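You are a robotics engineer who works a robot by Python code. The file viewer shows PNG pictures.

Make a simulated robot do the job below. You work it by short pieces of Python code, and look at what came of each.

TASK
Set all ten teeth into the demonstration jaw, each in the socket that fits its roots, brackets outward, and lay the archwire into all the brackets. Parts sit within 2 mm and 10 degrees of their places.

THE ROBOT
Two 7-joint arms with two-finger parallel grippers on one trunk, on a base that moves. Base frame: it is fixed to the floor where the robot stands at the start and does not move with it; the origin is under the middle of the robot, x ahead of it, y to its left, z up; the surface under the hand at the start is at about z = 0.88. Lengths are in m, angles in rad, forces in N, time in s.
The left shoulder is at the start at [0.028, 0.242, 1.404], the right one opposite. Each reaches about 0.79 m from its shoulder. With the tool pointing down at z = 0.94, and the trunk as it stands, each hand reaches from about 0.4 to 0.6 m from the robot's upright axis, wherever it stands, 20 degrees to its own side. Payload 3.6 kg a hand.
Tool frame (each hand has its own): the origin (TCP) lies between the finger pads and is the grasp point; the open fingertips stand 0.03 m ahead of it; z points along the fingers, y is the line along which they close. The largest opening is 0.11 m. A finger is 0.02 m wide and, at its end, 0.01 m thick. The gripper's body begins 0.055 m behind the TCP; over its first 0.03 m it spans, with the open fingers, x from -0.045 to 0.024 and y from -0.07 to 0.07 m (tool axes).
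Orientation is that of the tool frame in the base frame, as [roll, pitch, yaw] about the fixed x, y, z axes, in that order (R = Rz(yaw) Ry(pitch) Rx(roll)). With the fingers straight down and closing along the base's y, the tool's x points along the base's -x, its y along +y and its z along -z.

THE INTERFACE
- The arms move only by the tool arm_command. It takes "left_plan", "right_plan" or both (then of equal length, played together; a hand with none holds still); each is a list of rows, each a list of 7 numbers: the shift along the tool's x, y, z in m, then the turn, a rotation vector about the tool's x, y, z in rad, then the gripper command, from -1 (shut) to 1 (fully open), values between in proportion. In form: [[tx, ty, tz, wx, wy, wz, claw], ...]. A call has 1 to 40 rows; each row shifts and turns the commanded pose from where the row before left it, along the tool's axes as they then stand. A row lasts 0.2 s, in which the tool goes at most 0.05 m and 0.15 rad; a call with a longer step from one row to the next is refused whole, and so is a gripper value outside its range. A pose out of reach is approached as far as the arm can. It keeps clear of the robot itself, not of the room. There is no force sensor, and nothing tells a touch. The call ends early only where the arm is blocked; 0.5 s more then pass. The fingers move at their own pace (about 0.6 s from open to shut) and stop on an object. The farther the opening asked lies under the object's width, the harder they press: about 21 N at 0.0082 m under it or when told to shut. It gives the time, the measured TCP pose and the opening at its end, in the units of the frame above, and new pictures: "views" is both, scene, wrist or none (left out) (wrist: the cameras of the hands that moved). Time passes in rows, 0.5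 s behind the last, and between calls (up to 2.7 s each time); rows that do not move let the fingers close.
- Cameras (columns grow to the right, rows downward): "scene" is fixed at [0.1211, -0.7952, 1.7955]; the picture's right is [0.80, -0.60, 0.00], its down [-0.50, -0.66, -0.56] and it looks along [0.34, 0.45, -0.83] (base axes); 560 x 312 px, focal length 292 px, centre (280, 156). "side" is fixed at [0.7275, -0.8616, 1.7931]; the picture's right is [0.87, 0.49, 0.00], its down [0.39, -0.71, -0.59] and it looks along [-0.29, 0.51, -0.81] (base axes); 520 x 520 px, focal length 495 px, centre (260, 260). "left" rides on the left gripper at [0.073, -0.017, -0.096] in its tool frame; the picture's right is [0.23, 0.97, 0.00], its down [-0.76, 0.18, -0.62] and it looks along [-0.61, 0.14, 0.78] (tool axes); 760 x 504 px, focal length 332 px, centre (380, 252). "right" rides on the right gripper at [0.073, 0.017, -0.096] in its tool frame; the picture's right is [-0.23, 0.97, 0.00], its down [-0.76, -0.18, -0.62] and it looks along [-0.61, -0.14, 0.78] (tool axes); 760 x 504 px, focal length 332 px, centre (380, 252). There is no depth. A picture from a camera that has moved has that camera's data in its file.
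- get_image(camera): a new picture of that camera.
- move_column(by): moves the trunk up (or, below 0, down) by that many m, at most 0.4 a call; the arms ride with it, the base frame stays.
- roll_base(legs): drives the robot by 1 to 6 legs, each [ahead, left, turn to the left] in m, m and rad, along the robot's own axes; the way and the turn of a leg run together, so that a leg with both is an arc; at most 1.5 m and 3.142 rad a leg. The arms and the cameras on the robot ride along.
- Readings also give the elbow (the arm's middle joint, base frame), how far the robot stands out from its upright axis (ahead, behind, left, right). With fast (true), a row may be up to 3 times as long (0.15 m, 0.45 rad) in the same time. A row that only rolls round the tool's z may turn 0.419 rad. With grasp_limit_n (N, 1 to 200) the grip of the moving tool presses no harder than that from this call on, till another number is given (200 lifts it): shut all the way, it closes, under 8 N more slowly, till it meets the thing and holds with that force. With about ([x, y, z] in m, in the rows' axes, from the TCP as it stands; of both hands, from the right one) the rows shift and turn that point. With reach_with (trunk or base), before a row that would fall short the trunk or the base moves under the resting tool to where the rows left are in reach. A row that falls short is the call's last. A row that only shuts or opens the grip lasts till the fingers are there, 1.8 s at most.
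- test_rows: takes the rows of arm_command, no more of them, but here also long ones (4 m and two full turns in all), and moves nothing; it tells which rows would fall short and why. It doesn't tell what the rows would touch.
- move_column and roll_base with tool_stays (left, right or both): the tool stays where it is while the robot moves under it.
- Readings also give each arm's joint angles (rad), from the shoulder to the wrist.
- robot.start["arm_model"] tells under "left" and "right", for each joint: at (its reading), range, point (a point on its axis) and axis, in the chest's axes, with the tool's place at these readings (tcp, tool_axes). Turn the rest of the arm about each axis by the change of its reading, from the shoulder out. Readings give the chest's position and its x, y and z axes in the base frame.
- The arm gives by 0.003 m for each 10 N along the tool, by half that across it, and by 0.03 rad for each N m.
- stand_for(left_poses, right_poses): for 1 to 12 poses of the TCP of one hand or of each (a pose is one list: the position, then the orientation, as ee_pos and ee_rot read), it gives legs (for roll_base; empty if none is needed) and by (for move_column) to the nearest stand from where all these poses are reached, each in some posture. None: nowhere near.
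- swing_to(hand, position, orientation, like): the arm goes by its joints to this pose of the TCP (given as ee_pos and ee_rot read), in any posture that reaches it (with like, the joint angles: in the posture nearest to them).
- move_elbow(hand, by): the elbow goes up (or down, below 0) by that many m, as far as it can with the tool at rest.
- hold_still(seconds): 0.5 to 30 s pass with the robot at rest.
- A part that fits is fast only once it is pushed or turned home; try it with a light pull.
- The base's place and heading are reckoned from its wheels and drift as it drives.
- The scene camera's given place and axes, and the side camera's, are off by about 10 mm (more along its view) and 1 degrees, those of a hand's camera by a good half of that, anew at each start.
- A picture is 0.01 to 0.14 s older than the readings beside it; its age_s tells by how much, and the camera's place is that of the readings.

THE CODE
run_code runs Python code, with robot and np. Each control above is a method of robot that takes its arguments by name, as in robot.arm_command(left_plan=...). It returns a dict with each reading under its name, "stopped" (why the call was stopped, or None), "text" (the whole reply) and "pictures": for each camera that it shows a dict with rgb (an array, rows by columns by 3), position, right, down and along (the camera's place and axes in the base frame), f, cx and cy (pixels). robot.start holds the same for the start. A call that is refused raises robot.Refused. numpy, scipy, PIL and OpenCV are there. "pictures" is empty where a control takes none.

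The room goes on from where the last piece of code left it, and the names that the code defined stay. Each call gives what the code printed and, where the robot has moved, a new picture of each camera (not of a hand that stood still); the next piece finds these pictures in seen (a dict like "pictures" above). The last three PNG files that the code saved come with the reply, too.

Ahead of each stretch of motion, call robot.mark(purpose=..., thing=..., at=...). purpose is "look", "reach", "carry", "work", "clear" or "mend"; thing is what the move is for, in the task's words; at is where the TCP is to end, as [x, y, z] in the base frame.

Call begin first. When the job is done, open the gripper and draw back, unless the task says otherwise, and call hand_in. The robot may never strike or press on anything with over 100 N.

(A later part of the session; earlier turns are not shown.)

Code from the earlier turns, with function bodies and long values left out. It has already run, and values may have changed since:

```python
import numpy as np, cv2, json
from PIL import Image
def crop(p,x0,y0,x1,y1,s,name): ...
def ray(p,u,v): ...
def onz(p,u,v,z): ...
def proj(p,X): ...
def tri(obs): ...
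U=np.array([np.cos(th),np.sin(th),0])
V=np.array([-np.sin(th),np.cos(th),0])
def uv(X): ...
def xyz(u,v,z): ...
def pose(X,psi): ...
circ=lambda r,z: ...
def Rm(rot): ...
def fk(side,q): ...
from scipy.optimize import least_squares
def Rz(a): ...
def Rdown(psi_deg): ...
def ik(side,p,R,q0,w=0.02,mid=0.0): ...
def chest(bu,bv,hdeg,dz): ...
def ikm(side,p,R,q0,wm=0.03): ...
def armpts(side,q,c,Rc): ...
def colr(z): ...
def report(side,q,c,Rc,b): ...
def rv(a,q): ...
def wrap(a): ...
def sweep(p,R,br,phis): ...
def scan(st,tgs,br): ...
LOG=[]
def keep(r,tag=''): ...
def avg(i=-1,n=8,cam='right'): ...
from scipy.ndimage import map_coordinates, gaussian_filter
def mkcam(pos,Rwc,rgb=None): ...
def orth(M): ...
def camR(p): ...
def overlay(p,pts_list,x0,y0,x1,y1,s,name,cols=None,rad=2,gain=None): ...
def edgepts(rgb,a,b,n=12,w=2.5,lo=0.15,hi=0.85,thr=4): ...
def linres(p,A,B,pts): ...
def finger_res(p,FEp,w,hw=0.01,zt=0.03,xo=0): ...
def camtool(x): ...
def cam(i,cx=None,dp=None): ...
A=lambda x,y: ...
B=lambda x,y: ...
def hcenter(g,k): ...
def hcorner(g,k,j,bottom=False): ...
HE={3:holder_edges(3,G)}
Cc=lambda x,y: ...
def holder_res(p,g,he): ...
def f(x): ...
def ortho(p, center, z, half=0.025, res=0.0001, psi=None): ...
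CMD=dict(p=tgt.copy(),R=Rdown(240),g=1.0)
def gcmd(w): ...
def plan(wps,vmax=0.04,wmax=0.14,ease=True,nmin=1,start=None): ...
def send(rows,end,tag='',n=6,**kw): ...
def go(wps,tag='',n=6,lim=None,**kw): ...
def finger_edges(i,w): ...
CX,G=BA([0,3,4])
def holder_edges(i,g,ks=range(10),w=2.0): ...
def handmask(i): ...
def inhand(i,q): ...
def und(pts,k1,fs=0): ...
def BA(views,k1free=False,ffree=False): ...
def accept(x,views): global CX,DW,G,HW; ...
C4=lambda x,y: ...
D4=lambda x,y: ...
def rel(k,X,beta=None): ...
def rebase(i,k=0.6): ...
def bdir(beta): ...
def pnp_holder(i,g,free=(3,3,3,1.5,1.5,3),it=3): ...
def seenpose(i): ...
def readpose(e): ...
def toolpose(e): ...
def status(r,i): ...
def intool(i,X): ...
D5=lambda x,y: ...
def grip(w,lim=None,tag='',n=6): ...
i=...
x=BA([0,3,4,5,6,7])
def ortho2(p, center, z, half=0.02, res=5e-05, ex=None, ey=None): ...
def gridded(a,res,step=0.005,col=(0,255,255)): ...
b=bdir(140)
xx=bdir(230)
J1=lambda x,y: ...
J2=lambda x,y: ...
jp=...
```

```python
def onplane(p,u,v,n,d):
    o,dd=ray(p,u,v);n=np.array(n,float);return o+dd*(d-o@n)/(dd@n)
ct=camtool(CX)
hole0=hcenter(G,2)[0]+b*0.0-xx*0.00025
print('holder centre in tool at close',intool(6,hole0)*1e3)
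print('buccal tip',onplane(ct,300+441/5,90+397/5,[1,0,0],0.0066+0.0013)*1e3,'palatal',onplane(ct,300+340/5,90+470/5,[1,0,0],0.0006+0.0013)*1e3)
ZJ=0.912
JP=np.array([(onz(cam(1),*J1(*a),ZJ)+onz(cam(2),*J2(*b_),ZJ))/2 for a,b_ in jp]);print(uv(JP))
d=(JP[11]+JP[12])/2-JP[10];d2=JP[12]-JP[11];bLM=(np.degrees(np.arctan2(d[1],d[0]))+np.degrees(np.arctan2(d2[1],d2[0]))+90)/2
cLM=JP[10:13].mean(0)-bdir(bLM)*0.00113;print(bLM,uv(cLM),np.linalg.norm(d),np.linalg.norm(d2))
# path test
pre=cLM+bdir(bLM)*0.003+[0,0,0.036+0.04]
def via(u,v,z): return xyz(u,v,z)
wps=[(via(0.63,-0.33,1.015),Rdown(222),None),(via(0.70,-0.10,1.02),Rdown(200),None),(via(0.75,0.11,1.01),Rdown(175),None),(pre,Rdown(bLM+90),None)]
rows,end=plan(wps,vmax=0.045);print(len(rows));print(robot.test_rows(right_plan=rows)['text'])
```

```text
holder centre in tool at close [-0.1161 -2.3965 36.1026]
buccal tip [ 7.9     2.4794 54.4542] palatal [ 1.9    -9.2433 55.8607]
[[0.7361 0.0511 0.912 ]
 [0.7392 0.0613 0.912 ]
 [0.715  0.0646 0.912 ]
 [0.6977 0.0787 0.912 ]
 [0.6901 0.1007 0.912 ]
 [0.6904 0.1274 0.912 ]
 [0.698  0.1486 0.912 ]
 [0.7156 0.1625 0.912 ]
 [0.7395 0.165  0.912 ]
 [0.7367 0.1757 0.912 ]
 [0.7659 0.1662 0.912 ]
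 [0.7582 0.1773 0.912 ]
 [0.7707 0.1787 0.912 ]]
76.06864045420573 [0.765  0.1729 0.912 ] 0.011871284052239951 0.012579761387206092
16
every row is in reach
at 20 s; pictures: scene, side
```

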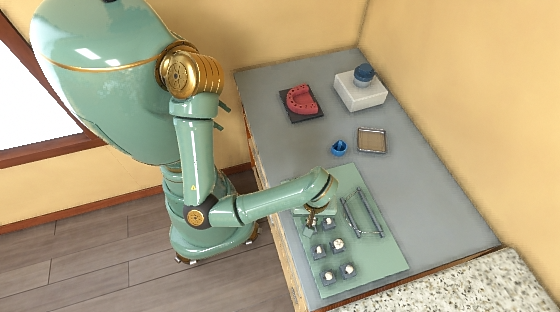

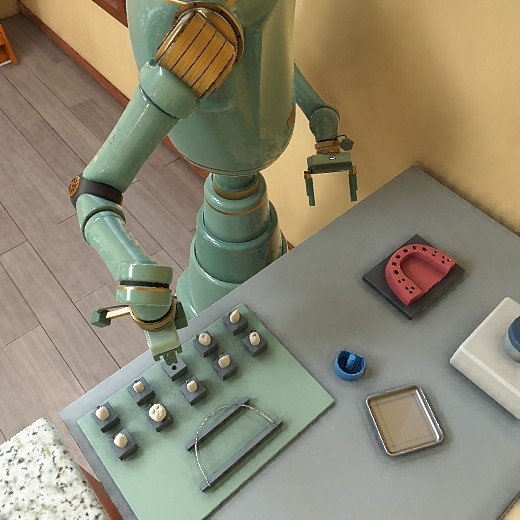

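```python
robot.mark(purpose='carry',thing='first molar',at=(pre-[0,0,0.04]).tolist())
i=send(rows,end,'above LM')
crop(LOG[i]['p'],280,60,500,270,5,'a.png')
```

```text
#8 t=23.4 stopped: None uv [0.7636 0.1765 0.987 ] err mm [-0.8  0.9 -1. ] rot mrad [ 2.2 -2.2 -1.5] w 0.0331 q [ 0.9   0.19 -0.64  1.06  1.32 -2.13  1.63] Lelb v 0.297 chest z 1.3448
at 23 s; pictures: scene, right, side, a.png
```

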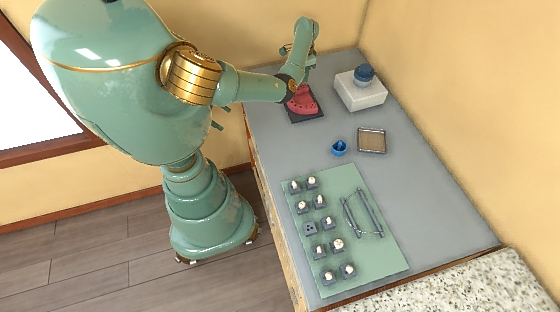

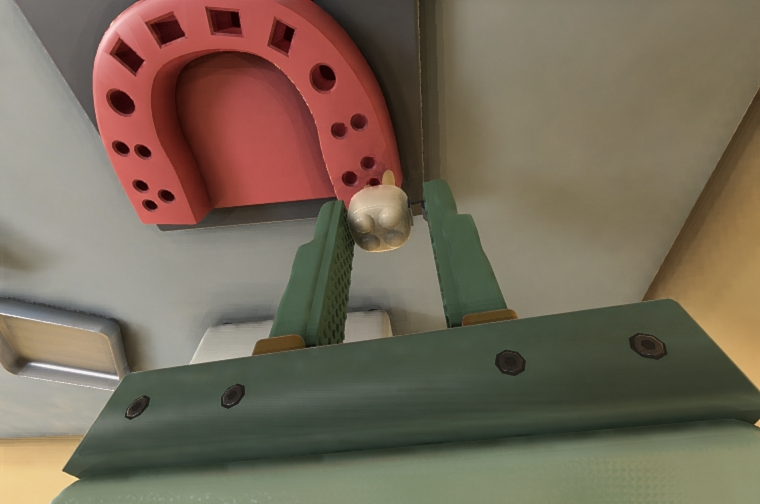

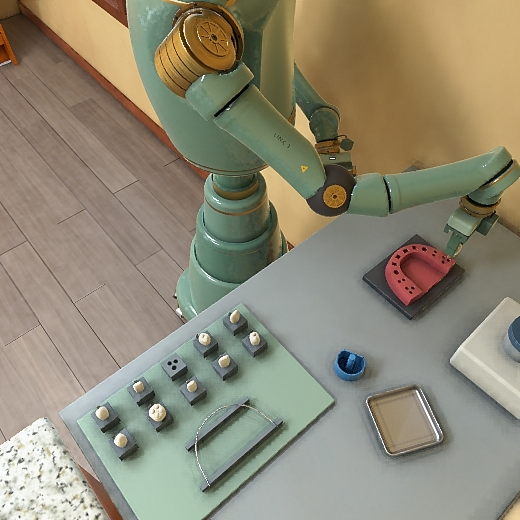

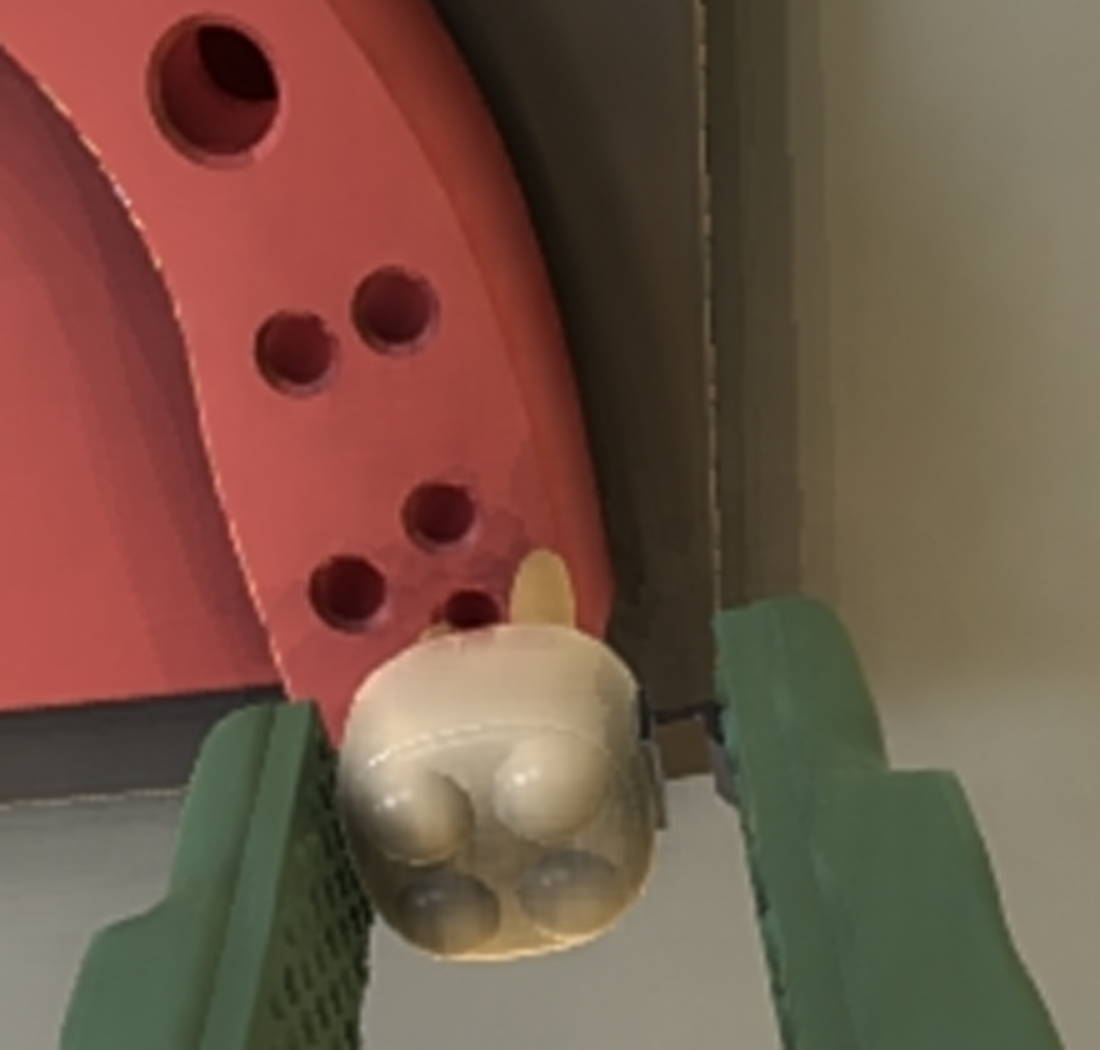

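```python
j8=[(121,148),(143,152),(121.5,102),(127,56),(166,29),(225,22),(282,37),(323,78),(339.4,130.6),(359.2,122.2),(349.6,178.8),(368,163.2),(374.2,184.5)]
for (a,b_),c_ in zip(jp,j8):
    X,e=tri([(cam(1),*J1(*a)),(cam(2),*J2(*b_)),(cam(8),*c_)]);print(uv(X),e,uv(onz(cam(8),*c_,0.912)))
Image.fromarray(gridded(ortho2(cam(8),xyz(0.73,0.113,0),0.916,half=0.08,res=0.000125),0.000125,0.01)).save('a.png')
```

```text
[0.7347 0.0448 0.9214] [0.0006, 0.001, 0.0007] [0.7382 0.0366 0.912 ]
[0.7378 0.0547 0.9214] [0.0007, 0.001, 0.0008] [0.7416 0.0471 0.912 ]
[0.7143 0.0579 0.9213] [0.0006, 0.0008, 0.0007] [0.7166 0.0506 0.912 ]
[0.6975 0.0714 0.9215] [0.0006, 0.0008, 0.0004] [0.6985 0.0648 0.912 ]
[0.6902 0.0928 0.9213] [0.0007, 0.0009, 0.0004] [0.6908 0.0876 0.912 ]
[0.6904 0.1181 0.9218] [0.0009, 0.0011, 0.0006] [0.6912 0.1141 0.912 ]
[0.6979 0.1393 0.9211] [0.0011, 0.0014, 0.0007] [0.6992 0.1368 0.912 ]
[0.7149 0.1528 0.9211] [0.0005, 0.0007, 0.0006] [0.7171 0.1511 0.912 ]
[0.7383 0.1557 0.9208] [0.0007, 0.0011, 0.0008] [0.7419 0.1542 0.912 ]
[0.7354 0.1659 0.921 ] [0.0004, 0.0008, 0.0007] [0.7388 0.1649 0.912 ]
[0.7637 0.1564 0.9213] [0.0004, 0.001, 0.0008] [0.769  0.1549 0.912 ]
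[0.7562 0.1673 0.9211] [0.0005, 0.001, 0.0008] [0.761  0.1664 0.912 ]
[0.7685 0.169  0.9209] [0.0006, 0.0013, 0.0009] [0.774  0.1682 0.912 ]
at 23 s; pictures: a.png
```

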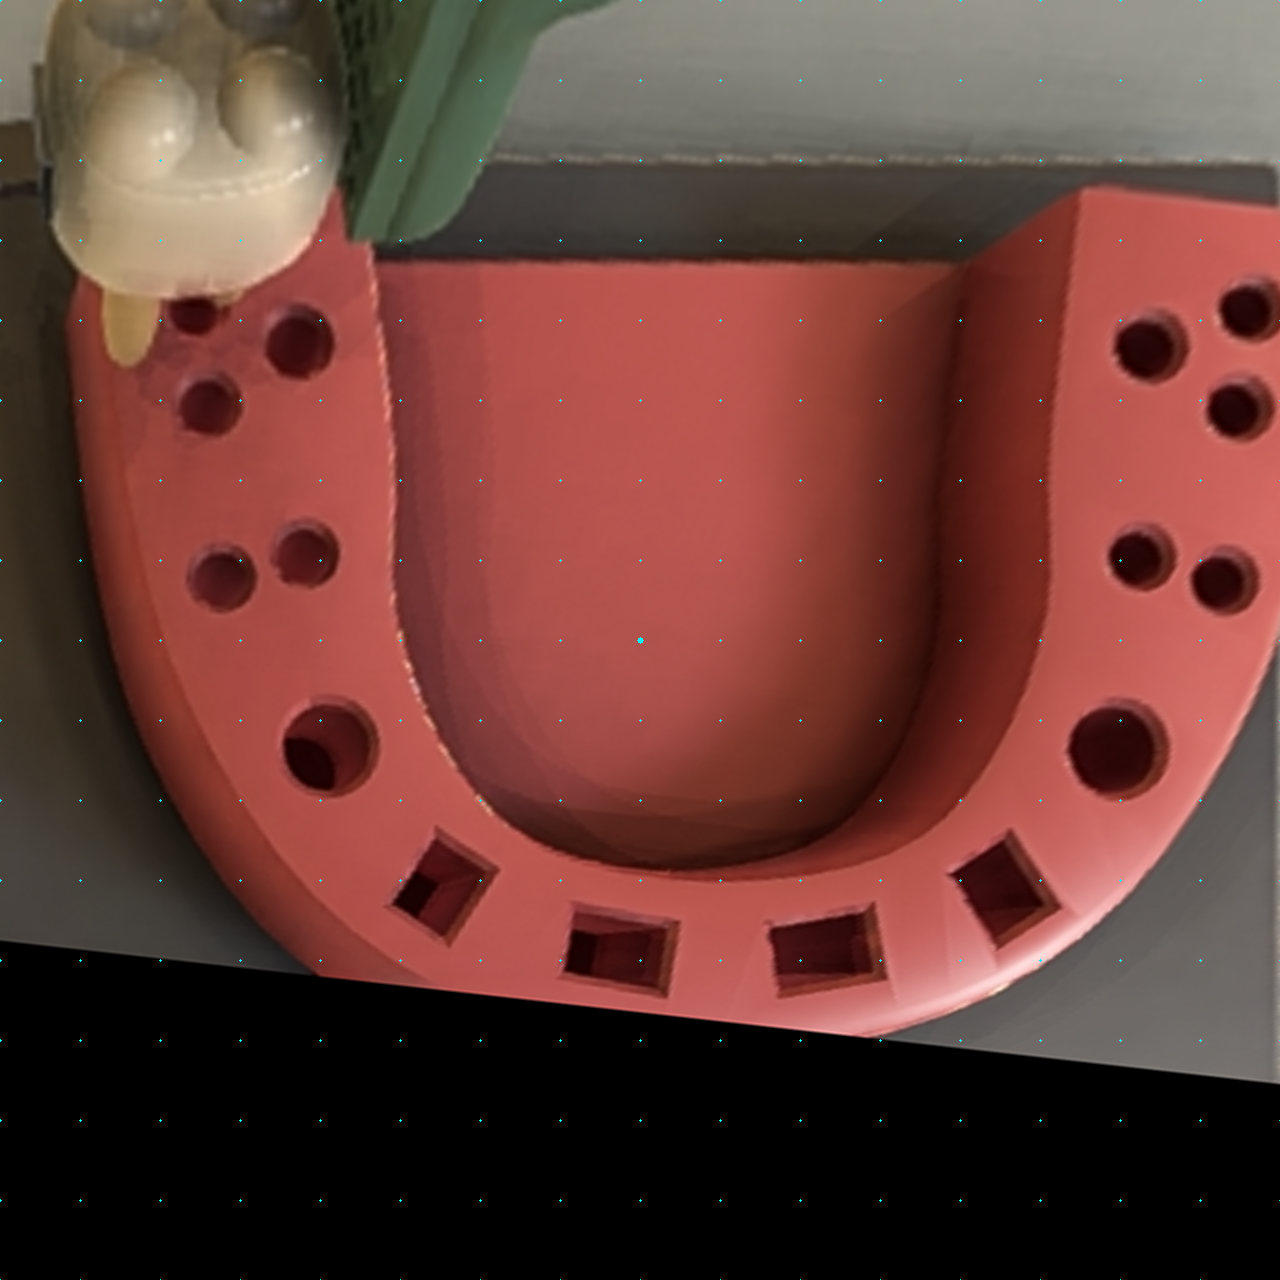

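```python
ZJ=0.9215
def sample(p,X):
    q=proj(p,X)-0.5;im=p['rgb'].astype(np.float32)
    return np.stack([map_coordinates(im[...,k],[q[...,1],q[...,0]],order=1,mode='nearest') for k in range(3)],-1)
def rimpts(p,pts,nrm,w=0.0012,thr=7):
    # outermost step away from the flat top's colour, along the outward normals
    t=np.arange(-w,w+0.0006,0.00005);out=[];ok=[]
    C=sample(p,pts[:,None,:]+t[None,:,None]*nrm[:,None,:])
    for k in range(len(pts)):
        c=C[k];g=np.linalg.norm(c[8:]-c[:-8],axis=1);tt=t[4:-4]
        pk=[j for j in range(1,len(g)-1) if g[j]>=g[j-1] and g[j]>g[j+1] and g[j]>max(thr,0.3*g.max())]
        if not pk: continue
        j=pk[-1];ww=np.clip(g-0.7*g[j],0,None)*(np.abs(tt-tt[j])<0.00031)
        out.append(pts[k]+nrm[k]*(ww@tt)/ww.sum())
    return np.array(out).reshape(-1,3)
def fitcircle(p,c,r,arc=None,it=3):
    a=np.linspace(0,2*np.pi,48,endpoint=False) if arc is None else np.radians(np.linspace(*arc,24));n=np.stack([np.cos(a),np.sin(a),0*a],1);c=np.array(c,float)
    for k in range(it):
        P=rimpts(p,c+r*n,n,w=0.0013 if k==0 else 0.0007)
        s=least_squares(lambda x:(np.linalg.norm(P[:,:2]*1e3-x[:2],axis=1)-x[2])/0.15,np.r_[c[:2]*1e3,r*1e3],loss='cauchy');c[:2]=s.x[:2]*1e-3;r=s.x[2]*1e-3
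    return c,r,P
def rectpts(c,beta,hx,hy,n=10):
    b_=bdir(beta);x_=bdir(beta+90);s=np.linspace(-.75,.75,n)[:,None]
    P=np.concatenate([c+sg*hy*b_+s*hx*x_ for sg in(1,-1)]+[c+sg*hx*x_+s*hy*b_ for sg in(1,-1)])
    N=np.concatenate([np.tile(sg*b_,(n,1)) for sg in(1,-1)]+[np.tile(sg*x_,(n,1)) for sg in(1,-1)]);return P,N
def fitrect(p,c,beta,hx,hy,it=3):
    c=np.array(c,float)
    for k in range(it):
        P=rimpts(p,*rectpts(c,beta,hx,hy),w=0.0013 if k==0 else 0.0007)
        def f(x):
            d=(P[:,:2]*1e3-x[:2]);return np.maximum(np.abs(d@bdir(x[2])[:2])-x[4],np.abs(d@bdir(x[2]+90)[:2])-x[3])/0.15
        s=least_squares(f,np.r_[c[:2]*1e3,beta,hx*1e3,hy*1e3],loss='cauchy');c[:2]=s.x[:2]*1e-3;beta=s.x[2];hx,hy=s.x[3:]*1e-3
    return c,beta,hx,hy,P
def showpts(p,center,z,Ps,half,res,name,ex=None,ey=None,cols=None,gain=None):
    ex=-V if ex is None else ex;ey=-U if ey is None else ey
    a=ortho2(p,center,z,half,res,ex,ey)
    if gain: a=(255*(a/255.)**gain).astype(np.uint8)
    cols=cols or [(0,255,255),(0,255,0),(255,255,0),(0,0,255)]
    for k,P in enumerate(Ps):
        for X in P:
            o=np.array(p['position']);X=o+(X-o)*(z-o[2])/(X[2]-o[2])
            d=X-[center[0],center[1],z];cv2.circle(a,(int((d@ex+half)/res),int((d@ey+half)/res)),1,cols[k%len(cols)],-1)
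    if name: Image.fromarray(a).save(name)
    return a
p8=cam(8)
O=lambda x,y:onz(p8,*proj(p8,xyz(0.73,0.113,0.916)-(y-640)*0.000125*U-(x-640)*0.000125*V),ZJ)
circ0={'LMb1':(210,404,4),'LMp':(299,341,4.2),'LPb':(222,578,4.2),'LPp':(306,554,4.2),'LC':(330,747,6),'RC':(1119,749,6),'RPp':(1142,557,4.2),'RPb':(1225,581,4.2),'RMp':(1151,346,4.3),'RMb1':(1240,408,4),'RMb2':(1252,311,4)}
JC={};Ps=[]
for k,(x_,y_,r_) in circ0.items():
    c_,r_,P=fitcircle(p8,O(x_,y_),r_*1e-3);JC[k]=c_;Ps.append(P);print(k,uv(c_),round(r_*1e3,2))
JR={}
for k,(x_,y_,bt,hx,hy) in {'LL':(443,887,180-35,4.5,5.6),'L1':(619,951,180-9,6.6,5.6),'R1':(828,951,180+9,6.6,5.6),'RL':(1005,890,180+35,4.5,5.6)}.items():
    c_,bt,hx,hy,P=fitrect(p8,O(x_,y_),bt-20.8,hx*1e-3,hy*1e-3);JC[k]=c_;JR[k]=(bt,hx,hy);Ps.append(P);print(k,uv(c_),round(bt+20.8,1),round(hx*1e3,2),round(hy*1e3,2))
showpts(p8,xyz(0.73,0.105,0),ZJ,[np.concatenate(Ps)],0.075,0.00011,'a.png')
for nm,c_ in(('b1',(502,287)),('b2',(497,527)),('p',(270,402))):
    cc_,r_,P=fitcircle(cam(7),hcenter(G,2)[0]+b*(c_[0]-400)*5e-5-xx*(c_[1]-400)*5e-5,0.0048);print(nm,rel(2,cc_,140),r_)
```

```text
LMb1 [0.7572 0.1672 0.9215] 3.96
LMp [0.7646 0.1565 0.9215] 4.33
LPb [0.7362 0.1659 0.9215] 4.26
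LPp [0.7391 0.1558 0.9215] 4.27
LC [0.7156 0.1525 0.9215] 5.9
RC [0.7154 0.0573 0.9215] 6.14
RPp [0.7387 0.0545 0.9215] 4.15
RPb [0.7358 0.0444 0.9215] 4.19
RMp [0.7642 0.0534 0.9215] 4.56
RMb1 [0.7568 0.0426 0.9215] 4.22
RMb2 [0.7687 0.0411 0.9215] 4.14
LL [0.6985 0.1389 0.9215] 146.8 4.36 5.84
L1 [0.6911 0.1175 0.9215] 170.1 6.47 4.83
R1 [0.6911 0.0926 0.9215] 189.8 6.6 4.83
RL [0.6983 0.071  0.9215] 213.0 4.65 5.43
b1 [5.  5.3 0. ] 0.0047126837944466505
b2 [ 4.8 -6.8  0. ] 0.004717763618305647
p [-6.4  0.3  0. ] 0.004383087139544362
at 23 s; pictures: a.png
```

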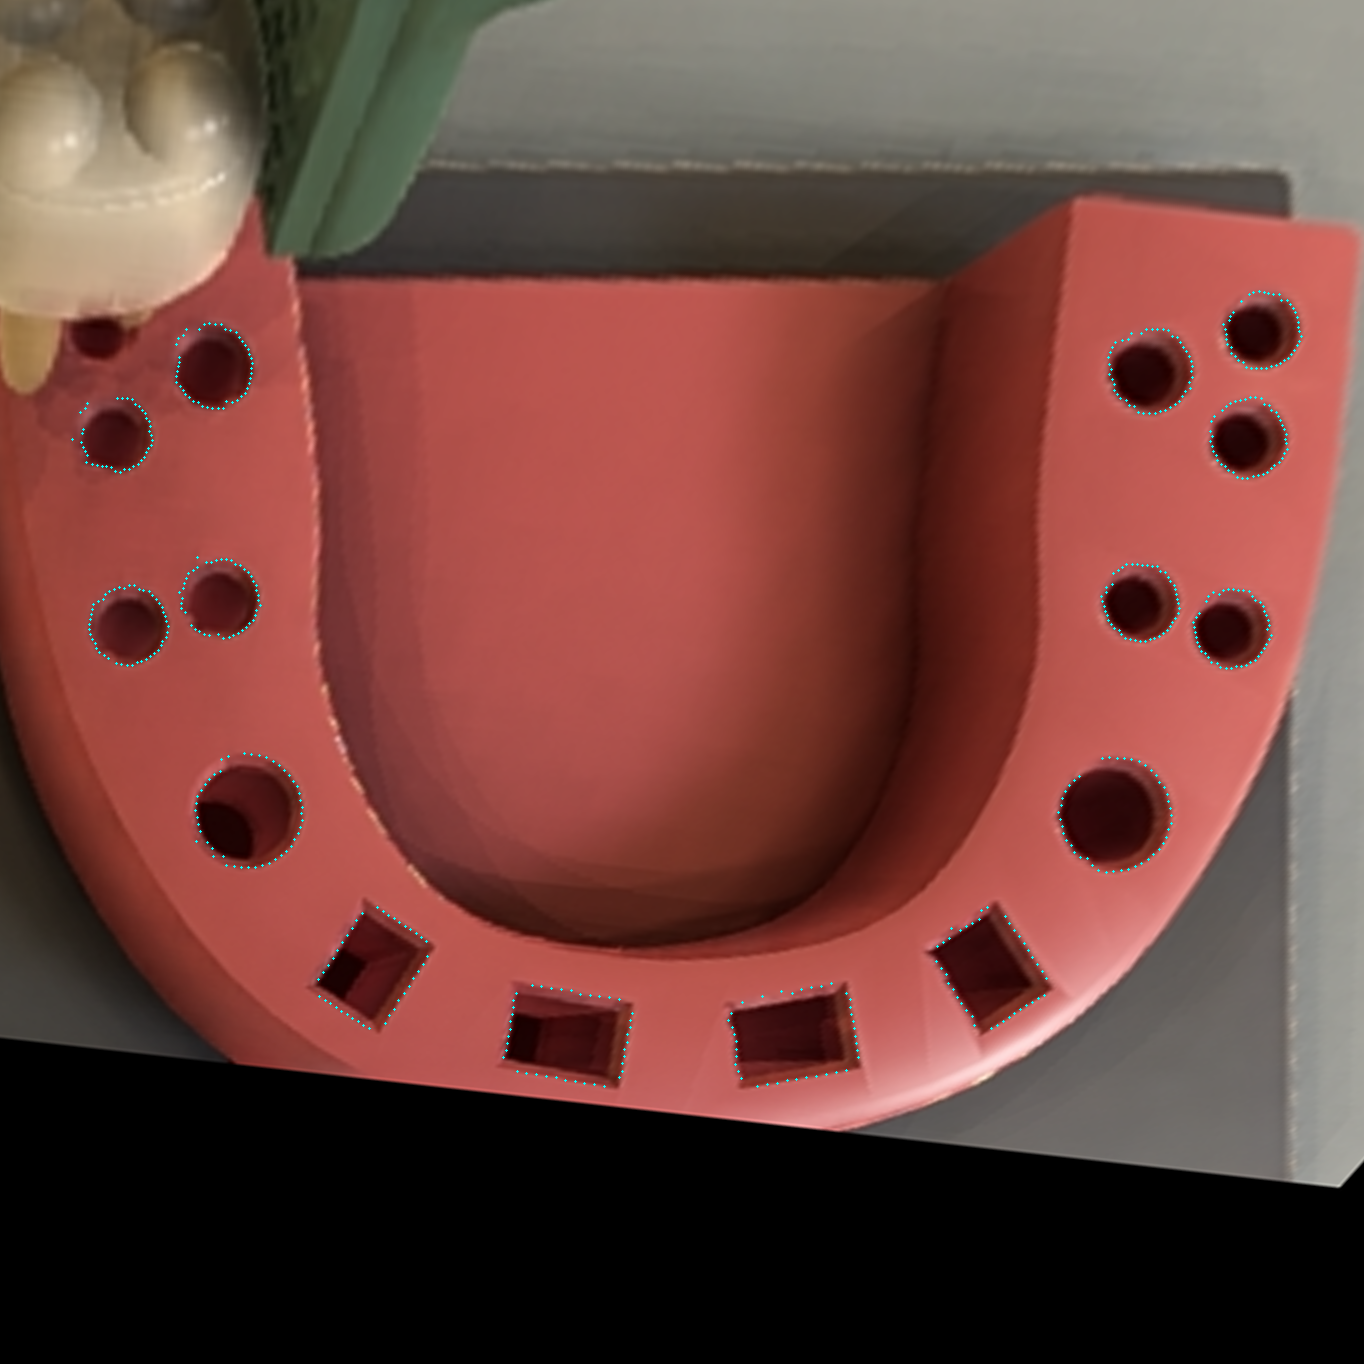

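```python
E7=lambda x,y:(300+x/5,90+y/5)
cu=np.array([onplane(ct,*E7(*a),[0,0,1],0.017) for a in[(314,657),(448,636),(345,762),(473,742)]]);print(cu*1e3,cu.mean(0)*1e3)
d=cu[1]+cu[3]-cu[0]-cu[2];print('yaw in tool',np.degrees(np.arctan2(d[0],d[1])))
VM=0.1050
SOCK={}
def setsock(n,u,dv,ang):
    SOCK['L'+n]=(xyz(u,VM+dv,ZJ),180-ang-20.8);SOCK['R'+n]=(xyz(u,VM-dv,ZJ),180+ang-20.8)
setsock('M',0.7636,0.0581,82.8);setsock('P',0.73745,0.0557,74.0);setsock('C',0.7155,0.0476,58);setsock('2',0.6984,0.034,33.2);setsock('1',0.6911,0.01245,9.85)
def tcp_for(sock,held,dz,dyaw=0):
    # held: tooth's foot (centre of the crown's base) in the tool frame
    c_,bt=SOCK[sock];R=Rdown(bt+90+dyaw);return c_+[0,0,dz]-R@np.array(held),R
held=np.array([-0.0004,-0.0028,0.036])
pI,RI=tcp_for('LM',held,0.0225);print(uv(pI),uv(CMD['p']))
i=go([(pI,RI,None)],'tips over LM',vmax=0.008)
def holes(sock):
    c_,bt=SOCK[sock];b_=bdir(bt);x_=bdir(bt+90);t=sock[1];a=np.linspace(0,2*np.pi,24,endpoint=False);ring=np.stack([np.cos(a),np.sin(a),0*a],1)
    if t=='M': return np.concatenate([c_+b_*.00495+x_*.006+ring*.0042,c_+b_*.00495-x_*.006+ring*.0042,c_-b_*.0066+ring*.0045])
    if t=='P': return np.concatenate([c_+b_*.00525+ring*.0042,c_-b_*.00525+ring*.0042])
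    if t=='C': return c_+ring*.006
    return rectpts(c_,bt,*((.0046,.0057) if t=='2' else (.0066,.0051)),n=6)[0]
ALLH=lambda:np.concatenate([holes(k) for k in SOCK])
overlay(cam(i),[ALLH()],300,90,460,230,7,'a.png',cols=[(0,255,255)],rad=1,gain=0.8)
```

```text
[[ 4.9167 -9.1628 17.    ]
 [ 4.447   1.8883 17.    ]
 [-5.9753 -9.3584 17.    ]
 [-6.3418  1.715  17.    ]] [-0.7383 -3.7295 17.    ]
yaw in tool -2.1643572996347555
[0.7629 0.1658 0.98  ] [0.7647 0.1759 0.988 ]
#9 t=24.9 stopped: None uv [0.762  0.1657 0.9792] err mm [-0.8  0.1 -0.8] rot mrad [2.5 0.6 0.7] w 0.0071 q [ 0.87  0.21 -0.63  1.1   1.32 -2.13  1.62] Lelb v 0.297 chest z 1.3433
at 25 s; pictures: scene, right, side, a.png
```

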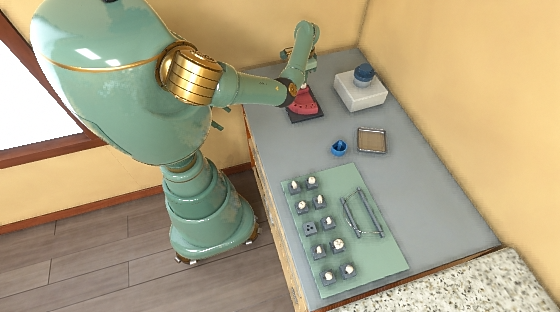

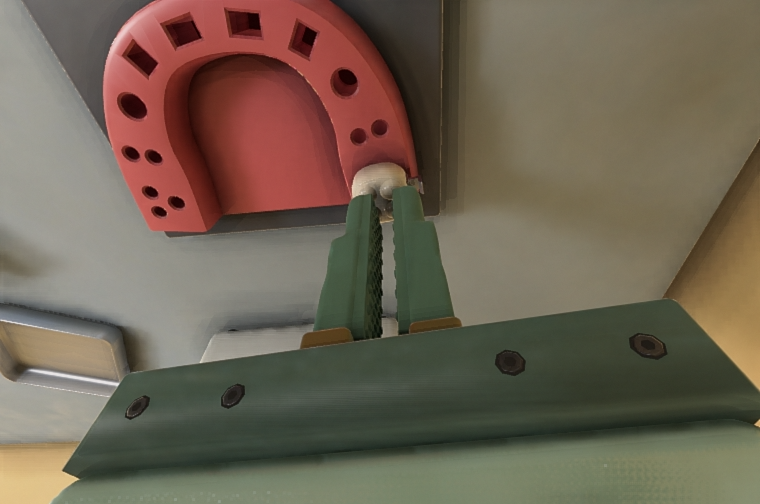

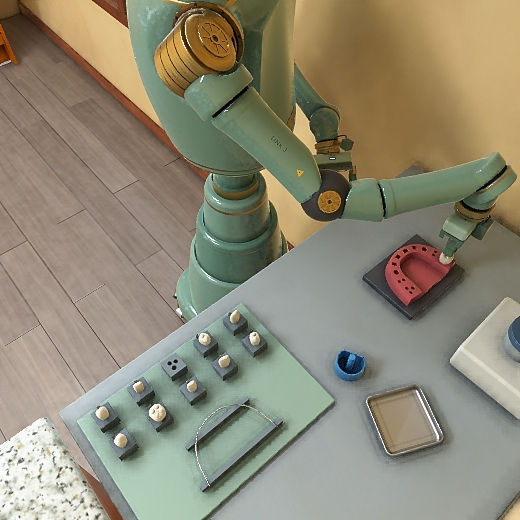

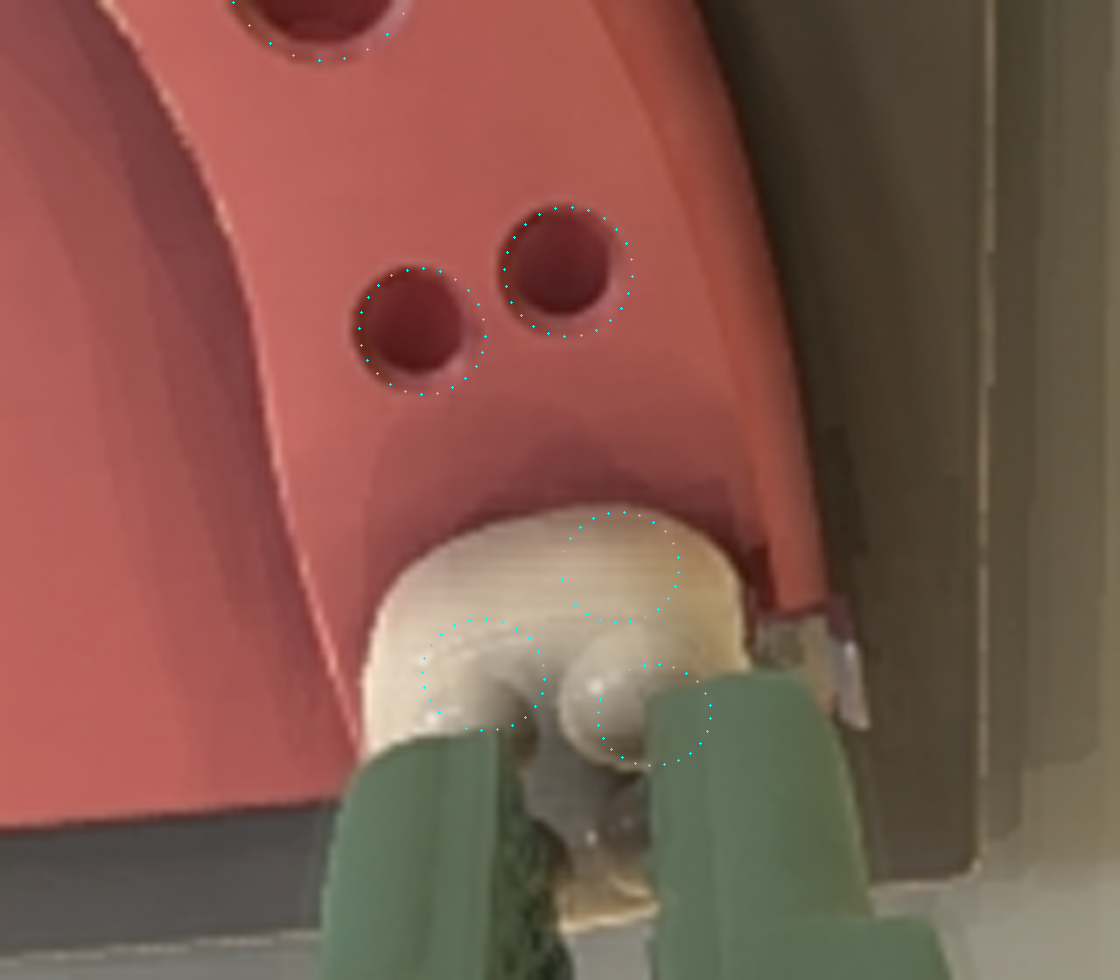

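```python
ims=[overlay(LOG[k]['p'],[],335,160,445,260,5,None,gain=0.8) for k in(5,6,7,8)]
Image.fromarray(np.concatenate([np.concatenate(ims[:2],1),np.concatenate(ims[2:],1)],0)).save('a.png')
ims=[overlay(LOG[k]['p'],[],400,190,440,235,13,None,gain=0.6) for k in(5,6,7,8)]
Image.fromarray(np.concatenate([np.concatenate(ims[:2],1),np.concatenate(ims[2:],1)],0)).save('b.png')
m=avg(0,8,'side').astype(np.uint8);crop(m,410,225,480,295,12,'c.png')
```

```text
at 25 s; pictures: a.png, b.png, c.png
```

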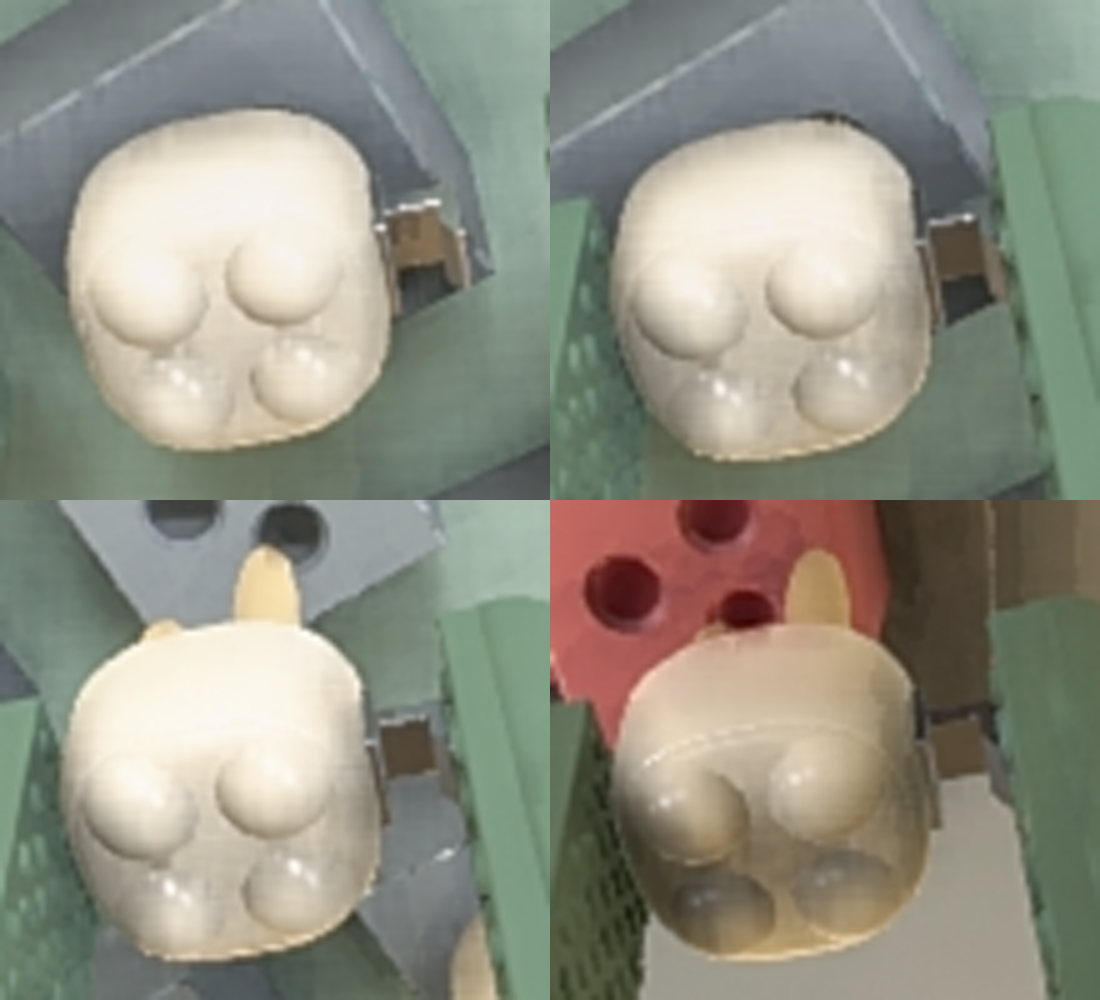

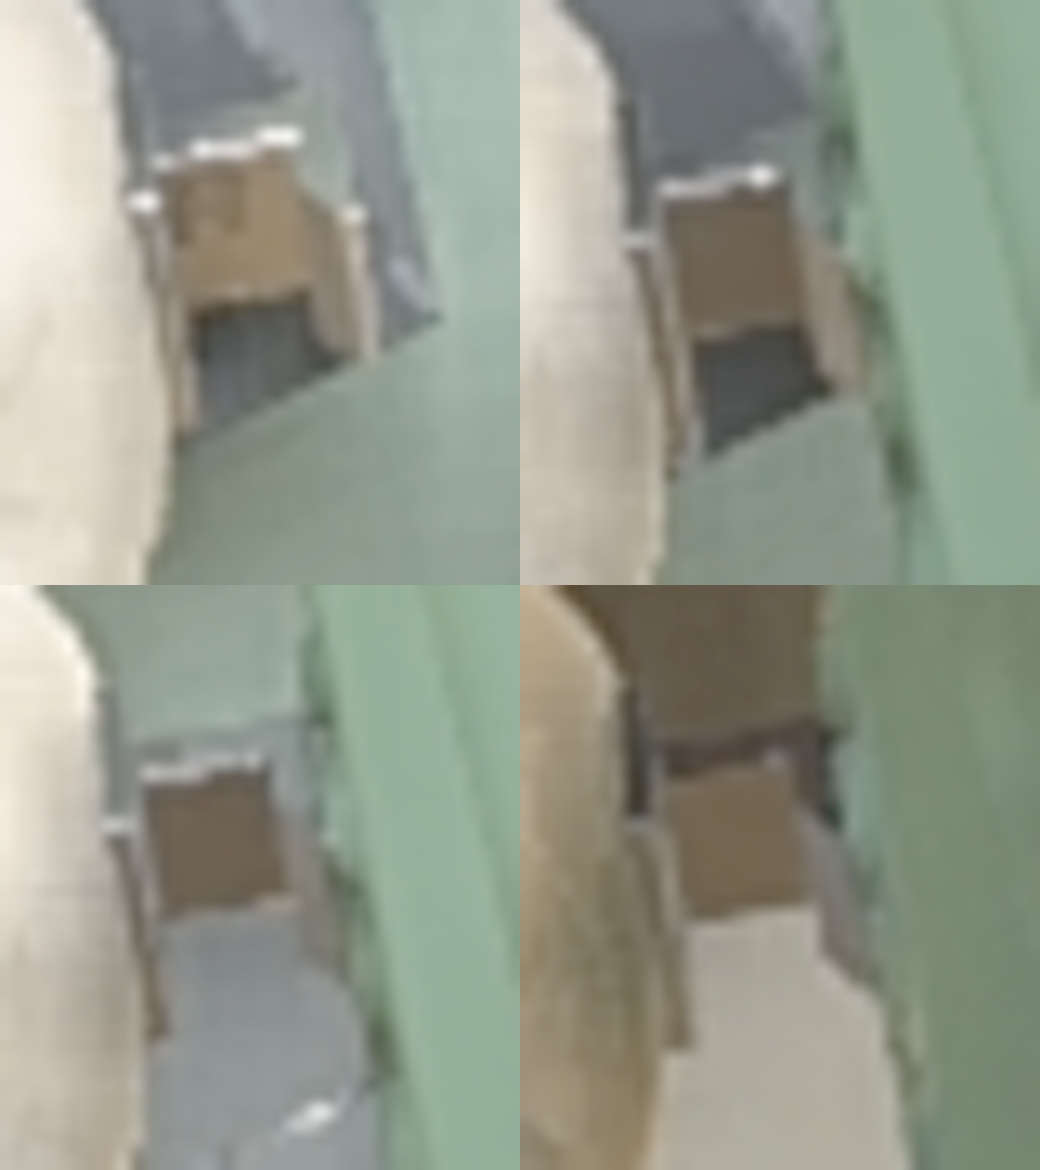

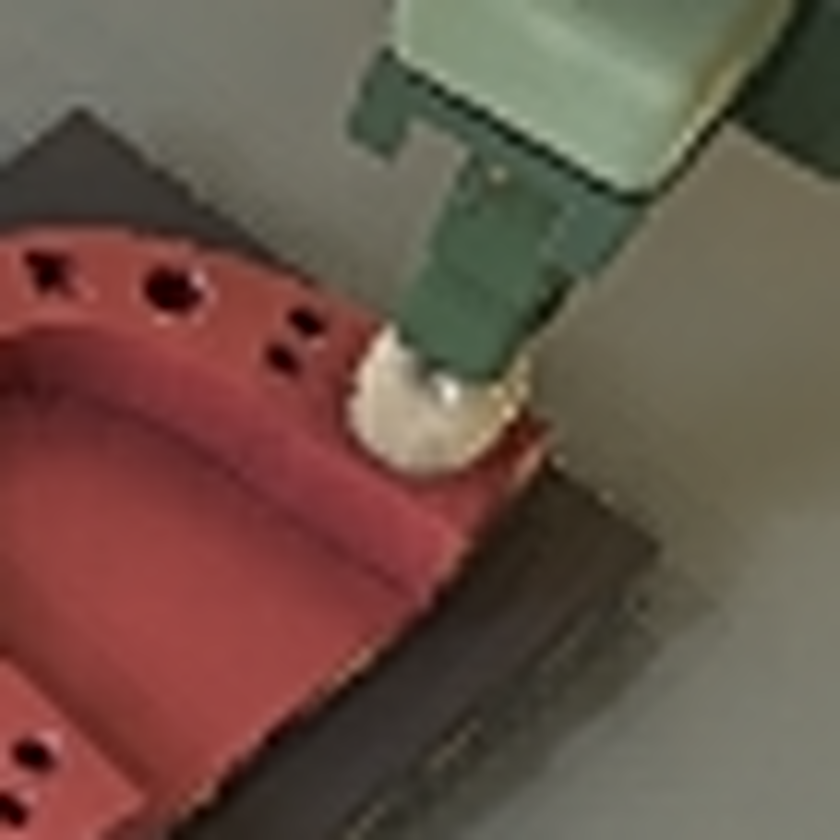

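```python
def jaw_pnp(i,skip=(),free=(2,2,2,2,2,3),show=None):
    if 'dp' not in LOG[i]: LOG[i]['dp']=np.zeros(6)
    for it in range(2):
        p=cam(i);obs=[]
        for k,(c_,bt) in SOCK.items():
            if k in skip: continue
            b_=bdir(bt);x_=bdir(bt+90);t=k[1]
            cs={'M':[(c_+b_*.00495+x_*.006,.0042),(c_+b_*.00495-x_*.006,.0042),(c_-b_*.0066,.0045)],'P':[(c_+b_*.00525,.0042),(c_-b_*.00525,.0042)],'C':[(c_,.006)]}.get(t,[(c_,None)])
            for cc_,r_ in cs:
                q=proj(p,cc_+np.array([[.008,0,0],[-.008,0,0],[0,.008,0],[0,-.008,0]]))
                if (q<3).any() or (q[:,0]>757).any() or any(inhand(i,z_) for z_ in q): continue
                ring=sample(p,cc_+((r_ or .0075)+.0012)*np.array([[np.cos(a),np.sin(a),0] for a in np.arange(12)*np.pi/6]))
                if (ring[:,0]<1.25*ring[:,1]).any(): continue
                try: cm=fitcircle(p,cc_,r_)[0] if r_ else fitrect(p,cc_,bt,*((.0046,.0057) if t=='2' else (.0066,.0051)))[0]
                except Exception: continue
                obs.append((k,cc_,proj(p,cm)))
        if not obs: return None
        s=least_squares(lambda d:np.r_[np.concatenate([proj(cam(i,None,d),o[1])-o[2] for o in obs])/0.4,d/np.array(free)],LOG[i]['dp'],loss='soft_l1');LOG[i]['dp']=s.x
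    LOG[i]['jobs']=obs
    print('jaw fit #%d'%i,len(obs),'holes dp',s.x.round(2),'rms px',(np.sqrt(np.mean(s.fun[:-6]**2))*0.4).round(2))
    return s.x
jaw_pnp(8,skip=('LM',));jaw_pnp(9,skip=('LM',))
def srel(sock,X):
    c_,bt=SOCK[sock];return ((np.asarray(X)-c_)@np.c_[bdir(bt),bdir(bt+90),[0,0,1]]*1e3).round(1)
def srel_at(p,sock,px,x=None,bb=None,z=None):
    c_,bt=SOCK[sock]
    if x is not None: n=bdir(bt+90);d=x
    elif bb is not None: n=bdir(bt);d=bb
    else: n=np.array([0,0,1.]);d=z
    return srel(sock,onplane(p,*px,n,c_@n+d*1e-3))
p9=cam(9);F9=lambda x,y:(300+x/7,90+y/7)
print('near buccal cusp',srel_at(p9,'LM',F9(630,705),x=5.3),' in holder',rel(2,onplane(cam(5),*D5(460,472),bdir(229),hcenter(G,2)[0]@bdir(229)+0.005),139))
print('crown near edge',srel_at(p9,'LM',F9(600,505),x=12.5),' in holder',rel(2,onplane(cam(5),*D5(440,308),bdir(229),hcenter(G,2)[0]@bdir(229)+0.0122),139))
print('lip',srel_at(p9,'LM',F9(853,645),x=3),srel_at(p9,'LM',F9(866,727),x=-3))
overlay(cam(8),[],260,10,350,100,11,'a.png',gain=0.6)
overlay(cam(9),[],345,150,435,230,12,'b.png',gain=0.7)
```

```text
jaw fit #8 11 holes dp [-0.11  0.17 -0.03 -0.57 -0.09  2.15] rms px 0.2
jaw fit #9 11 holes dp [ 0.37  0.59 -0.32 -1.38 -0.21  2.89] rms px 0.35
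near buccal cusp [ 5.9  5.3 19.3]  in holder [ 5.6  5.  19.4]
crown near edge [ 5.5 12.5  3.9]  in holder [ 5.6 12.2  4.8]
lip [20.6  3.  12.9] [20.6 -3.  13.3]
at 25 s; pictures: a.png, b.png
```

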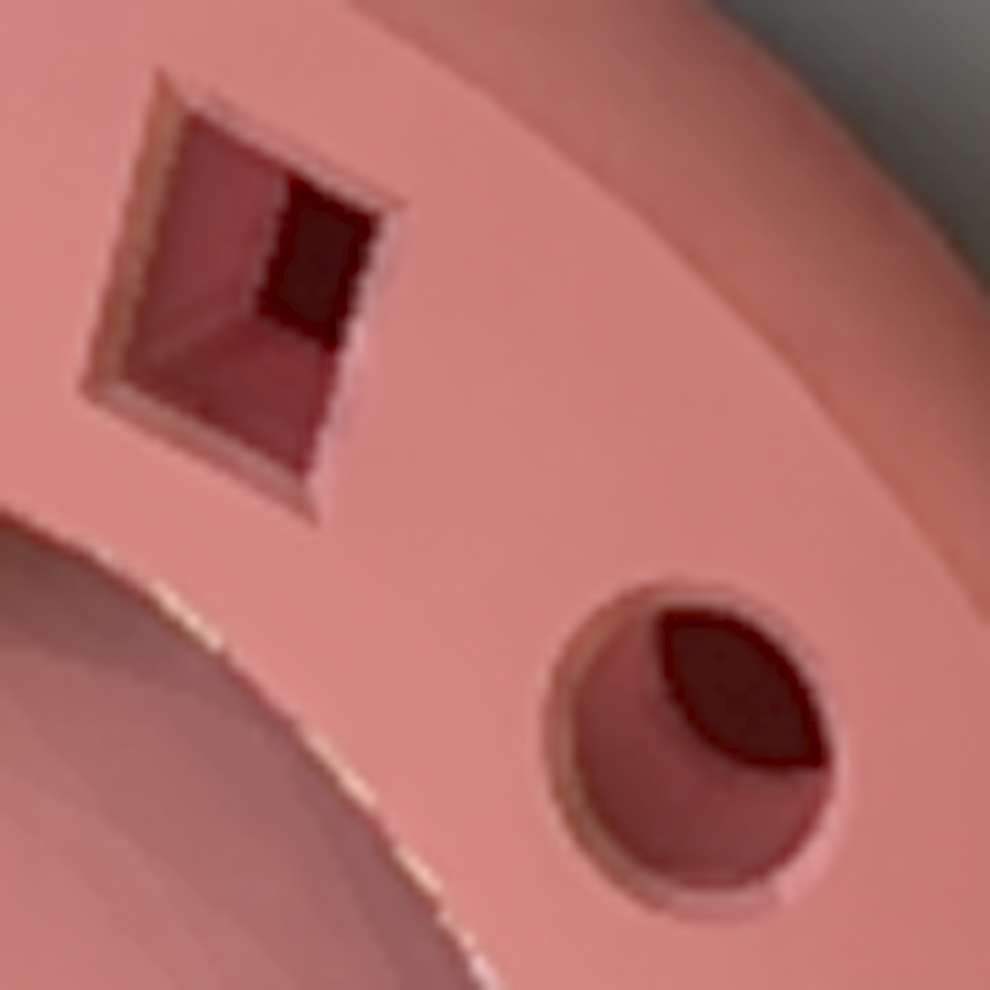

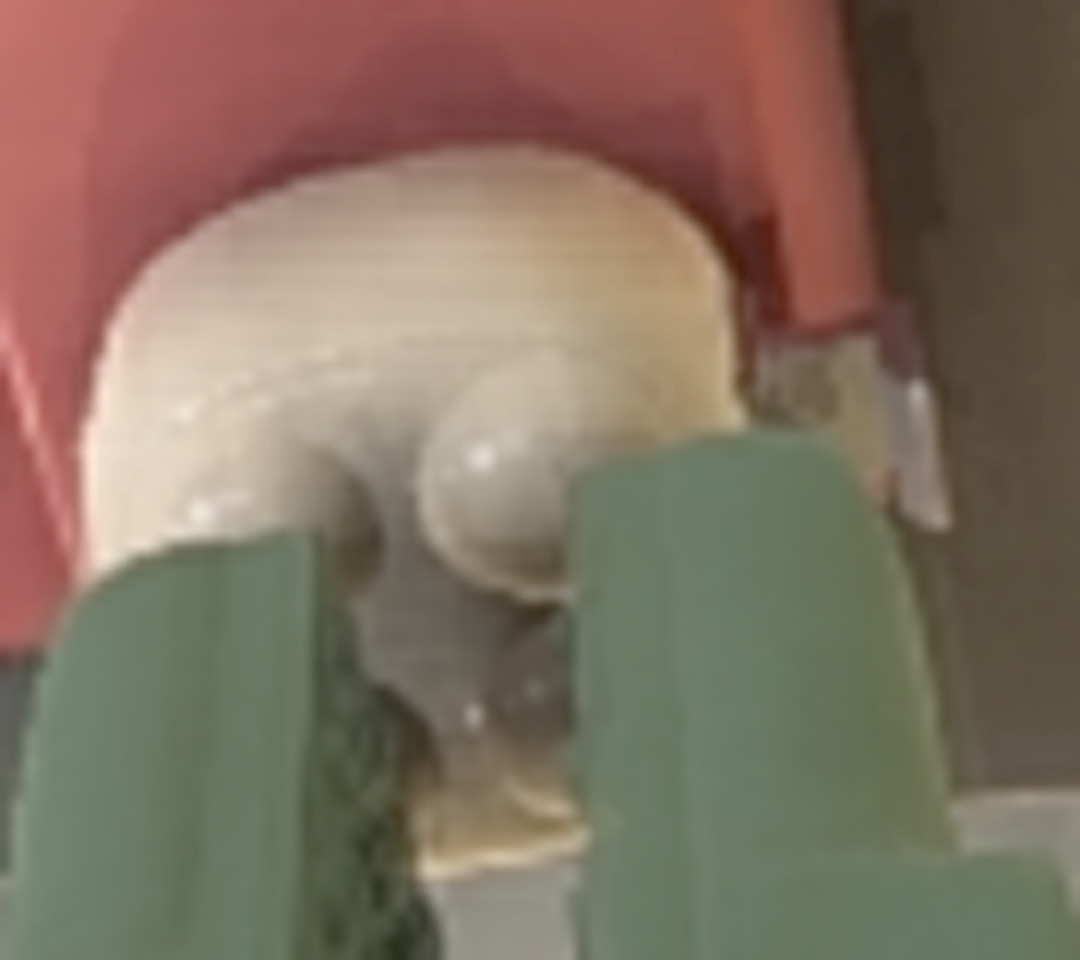

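```python
g=robot.get_image(camera='right');print(g['taken'],g['pictures']['right']['age_s'])
overlay(g['pictures']['right'],[],300,130,480,290,6,'a.png',gain=0.7)
p8=cam(8);H8=lambda x,y:(260+x/11,10+y/11)
c_,bt=SOCK['L2']
top=onz(p8,*H8(85,388),ZJ);print('top corner',srel('L2',top),'inner',srel('L2',onz(p8,*H8(128,366),ZJ-0.001)))
for dz in(18,20,22,24,26): print(dz,srel('L2',onz(p8,*H8(255,312),ZJ-dz*1e-3)),srel('LC',onz(p8,*H8(690,745),ZJ-dz*1e-3)))
```

```text
0.122
top corner [-5.5  4.2  0. ] inner [-4.3  3.2 -1. ]
18 [ -3.9   2.4 -18. ] [ -4.2  -0.7 -18. ]
20 [ -4.3   2.8 -20. ] [ -4.7  -0.8 -20. ]
22 [ -4.7   3.2 -22. ] [ -5.1  -0.9 -22. ]
24 [ -5.1   3.5 -24. ] [ -5.6  -1.  -24. ]
26 [ -5.5   3.9 -26. ] [ -6.1  -1.1 -26. ]
at 25 s; pictures: a.png
```

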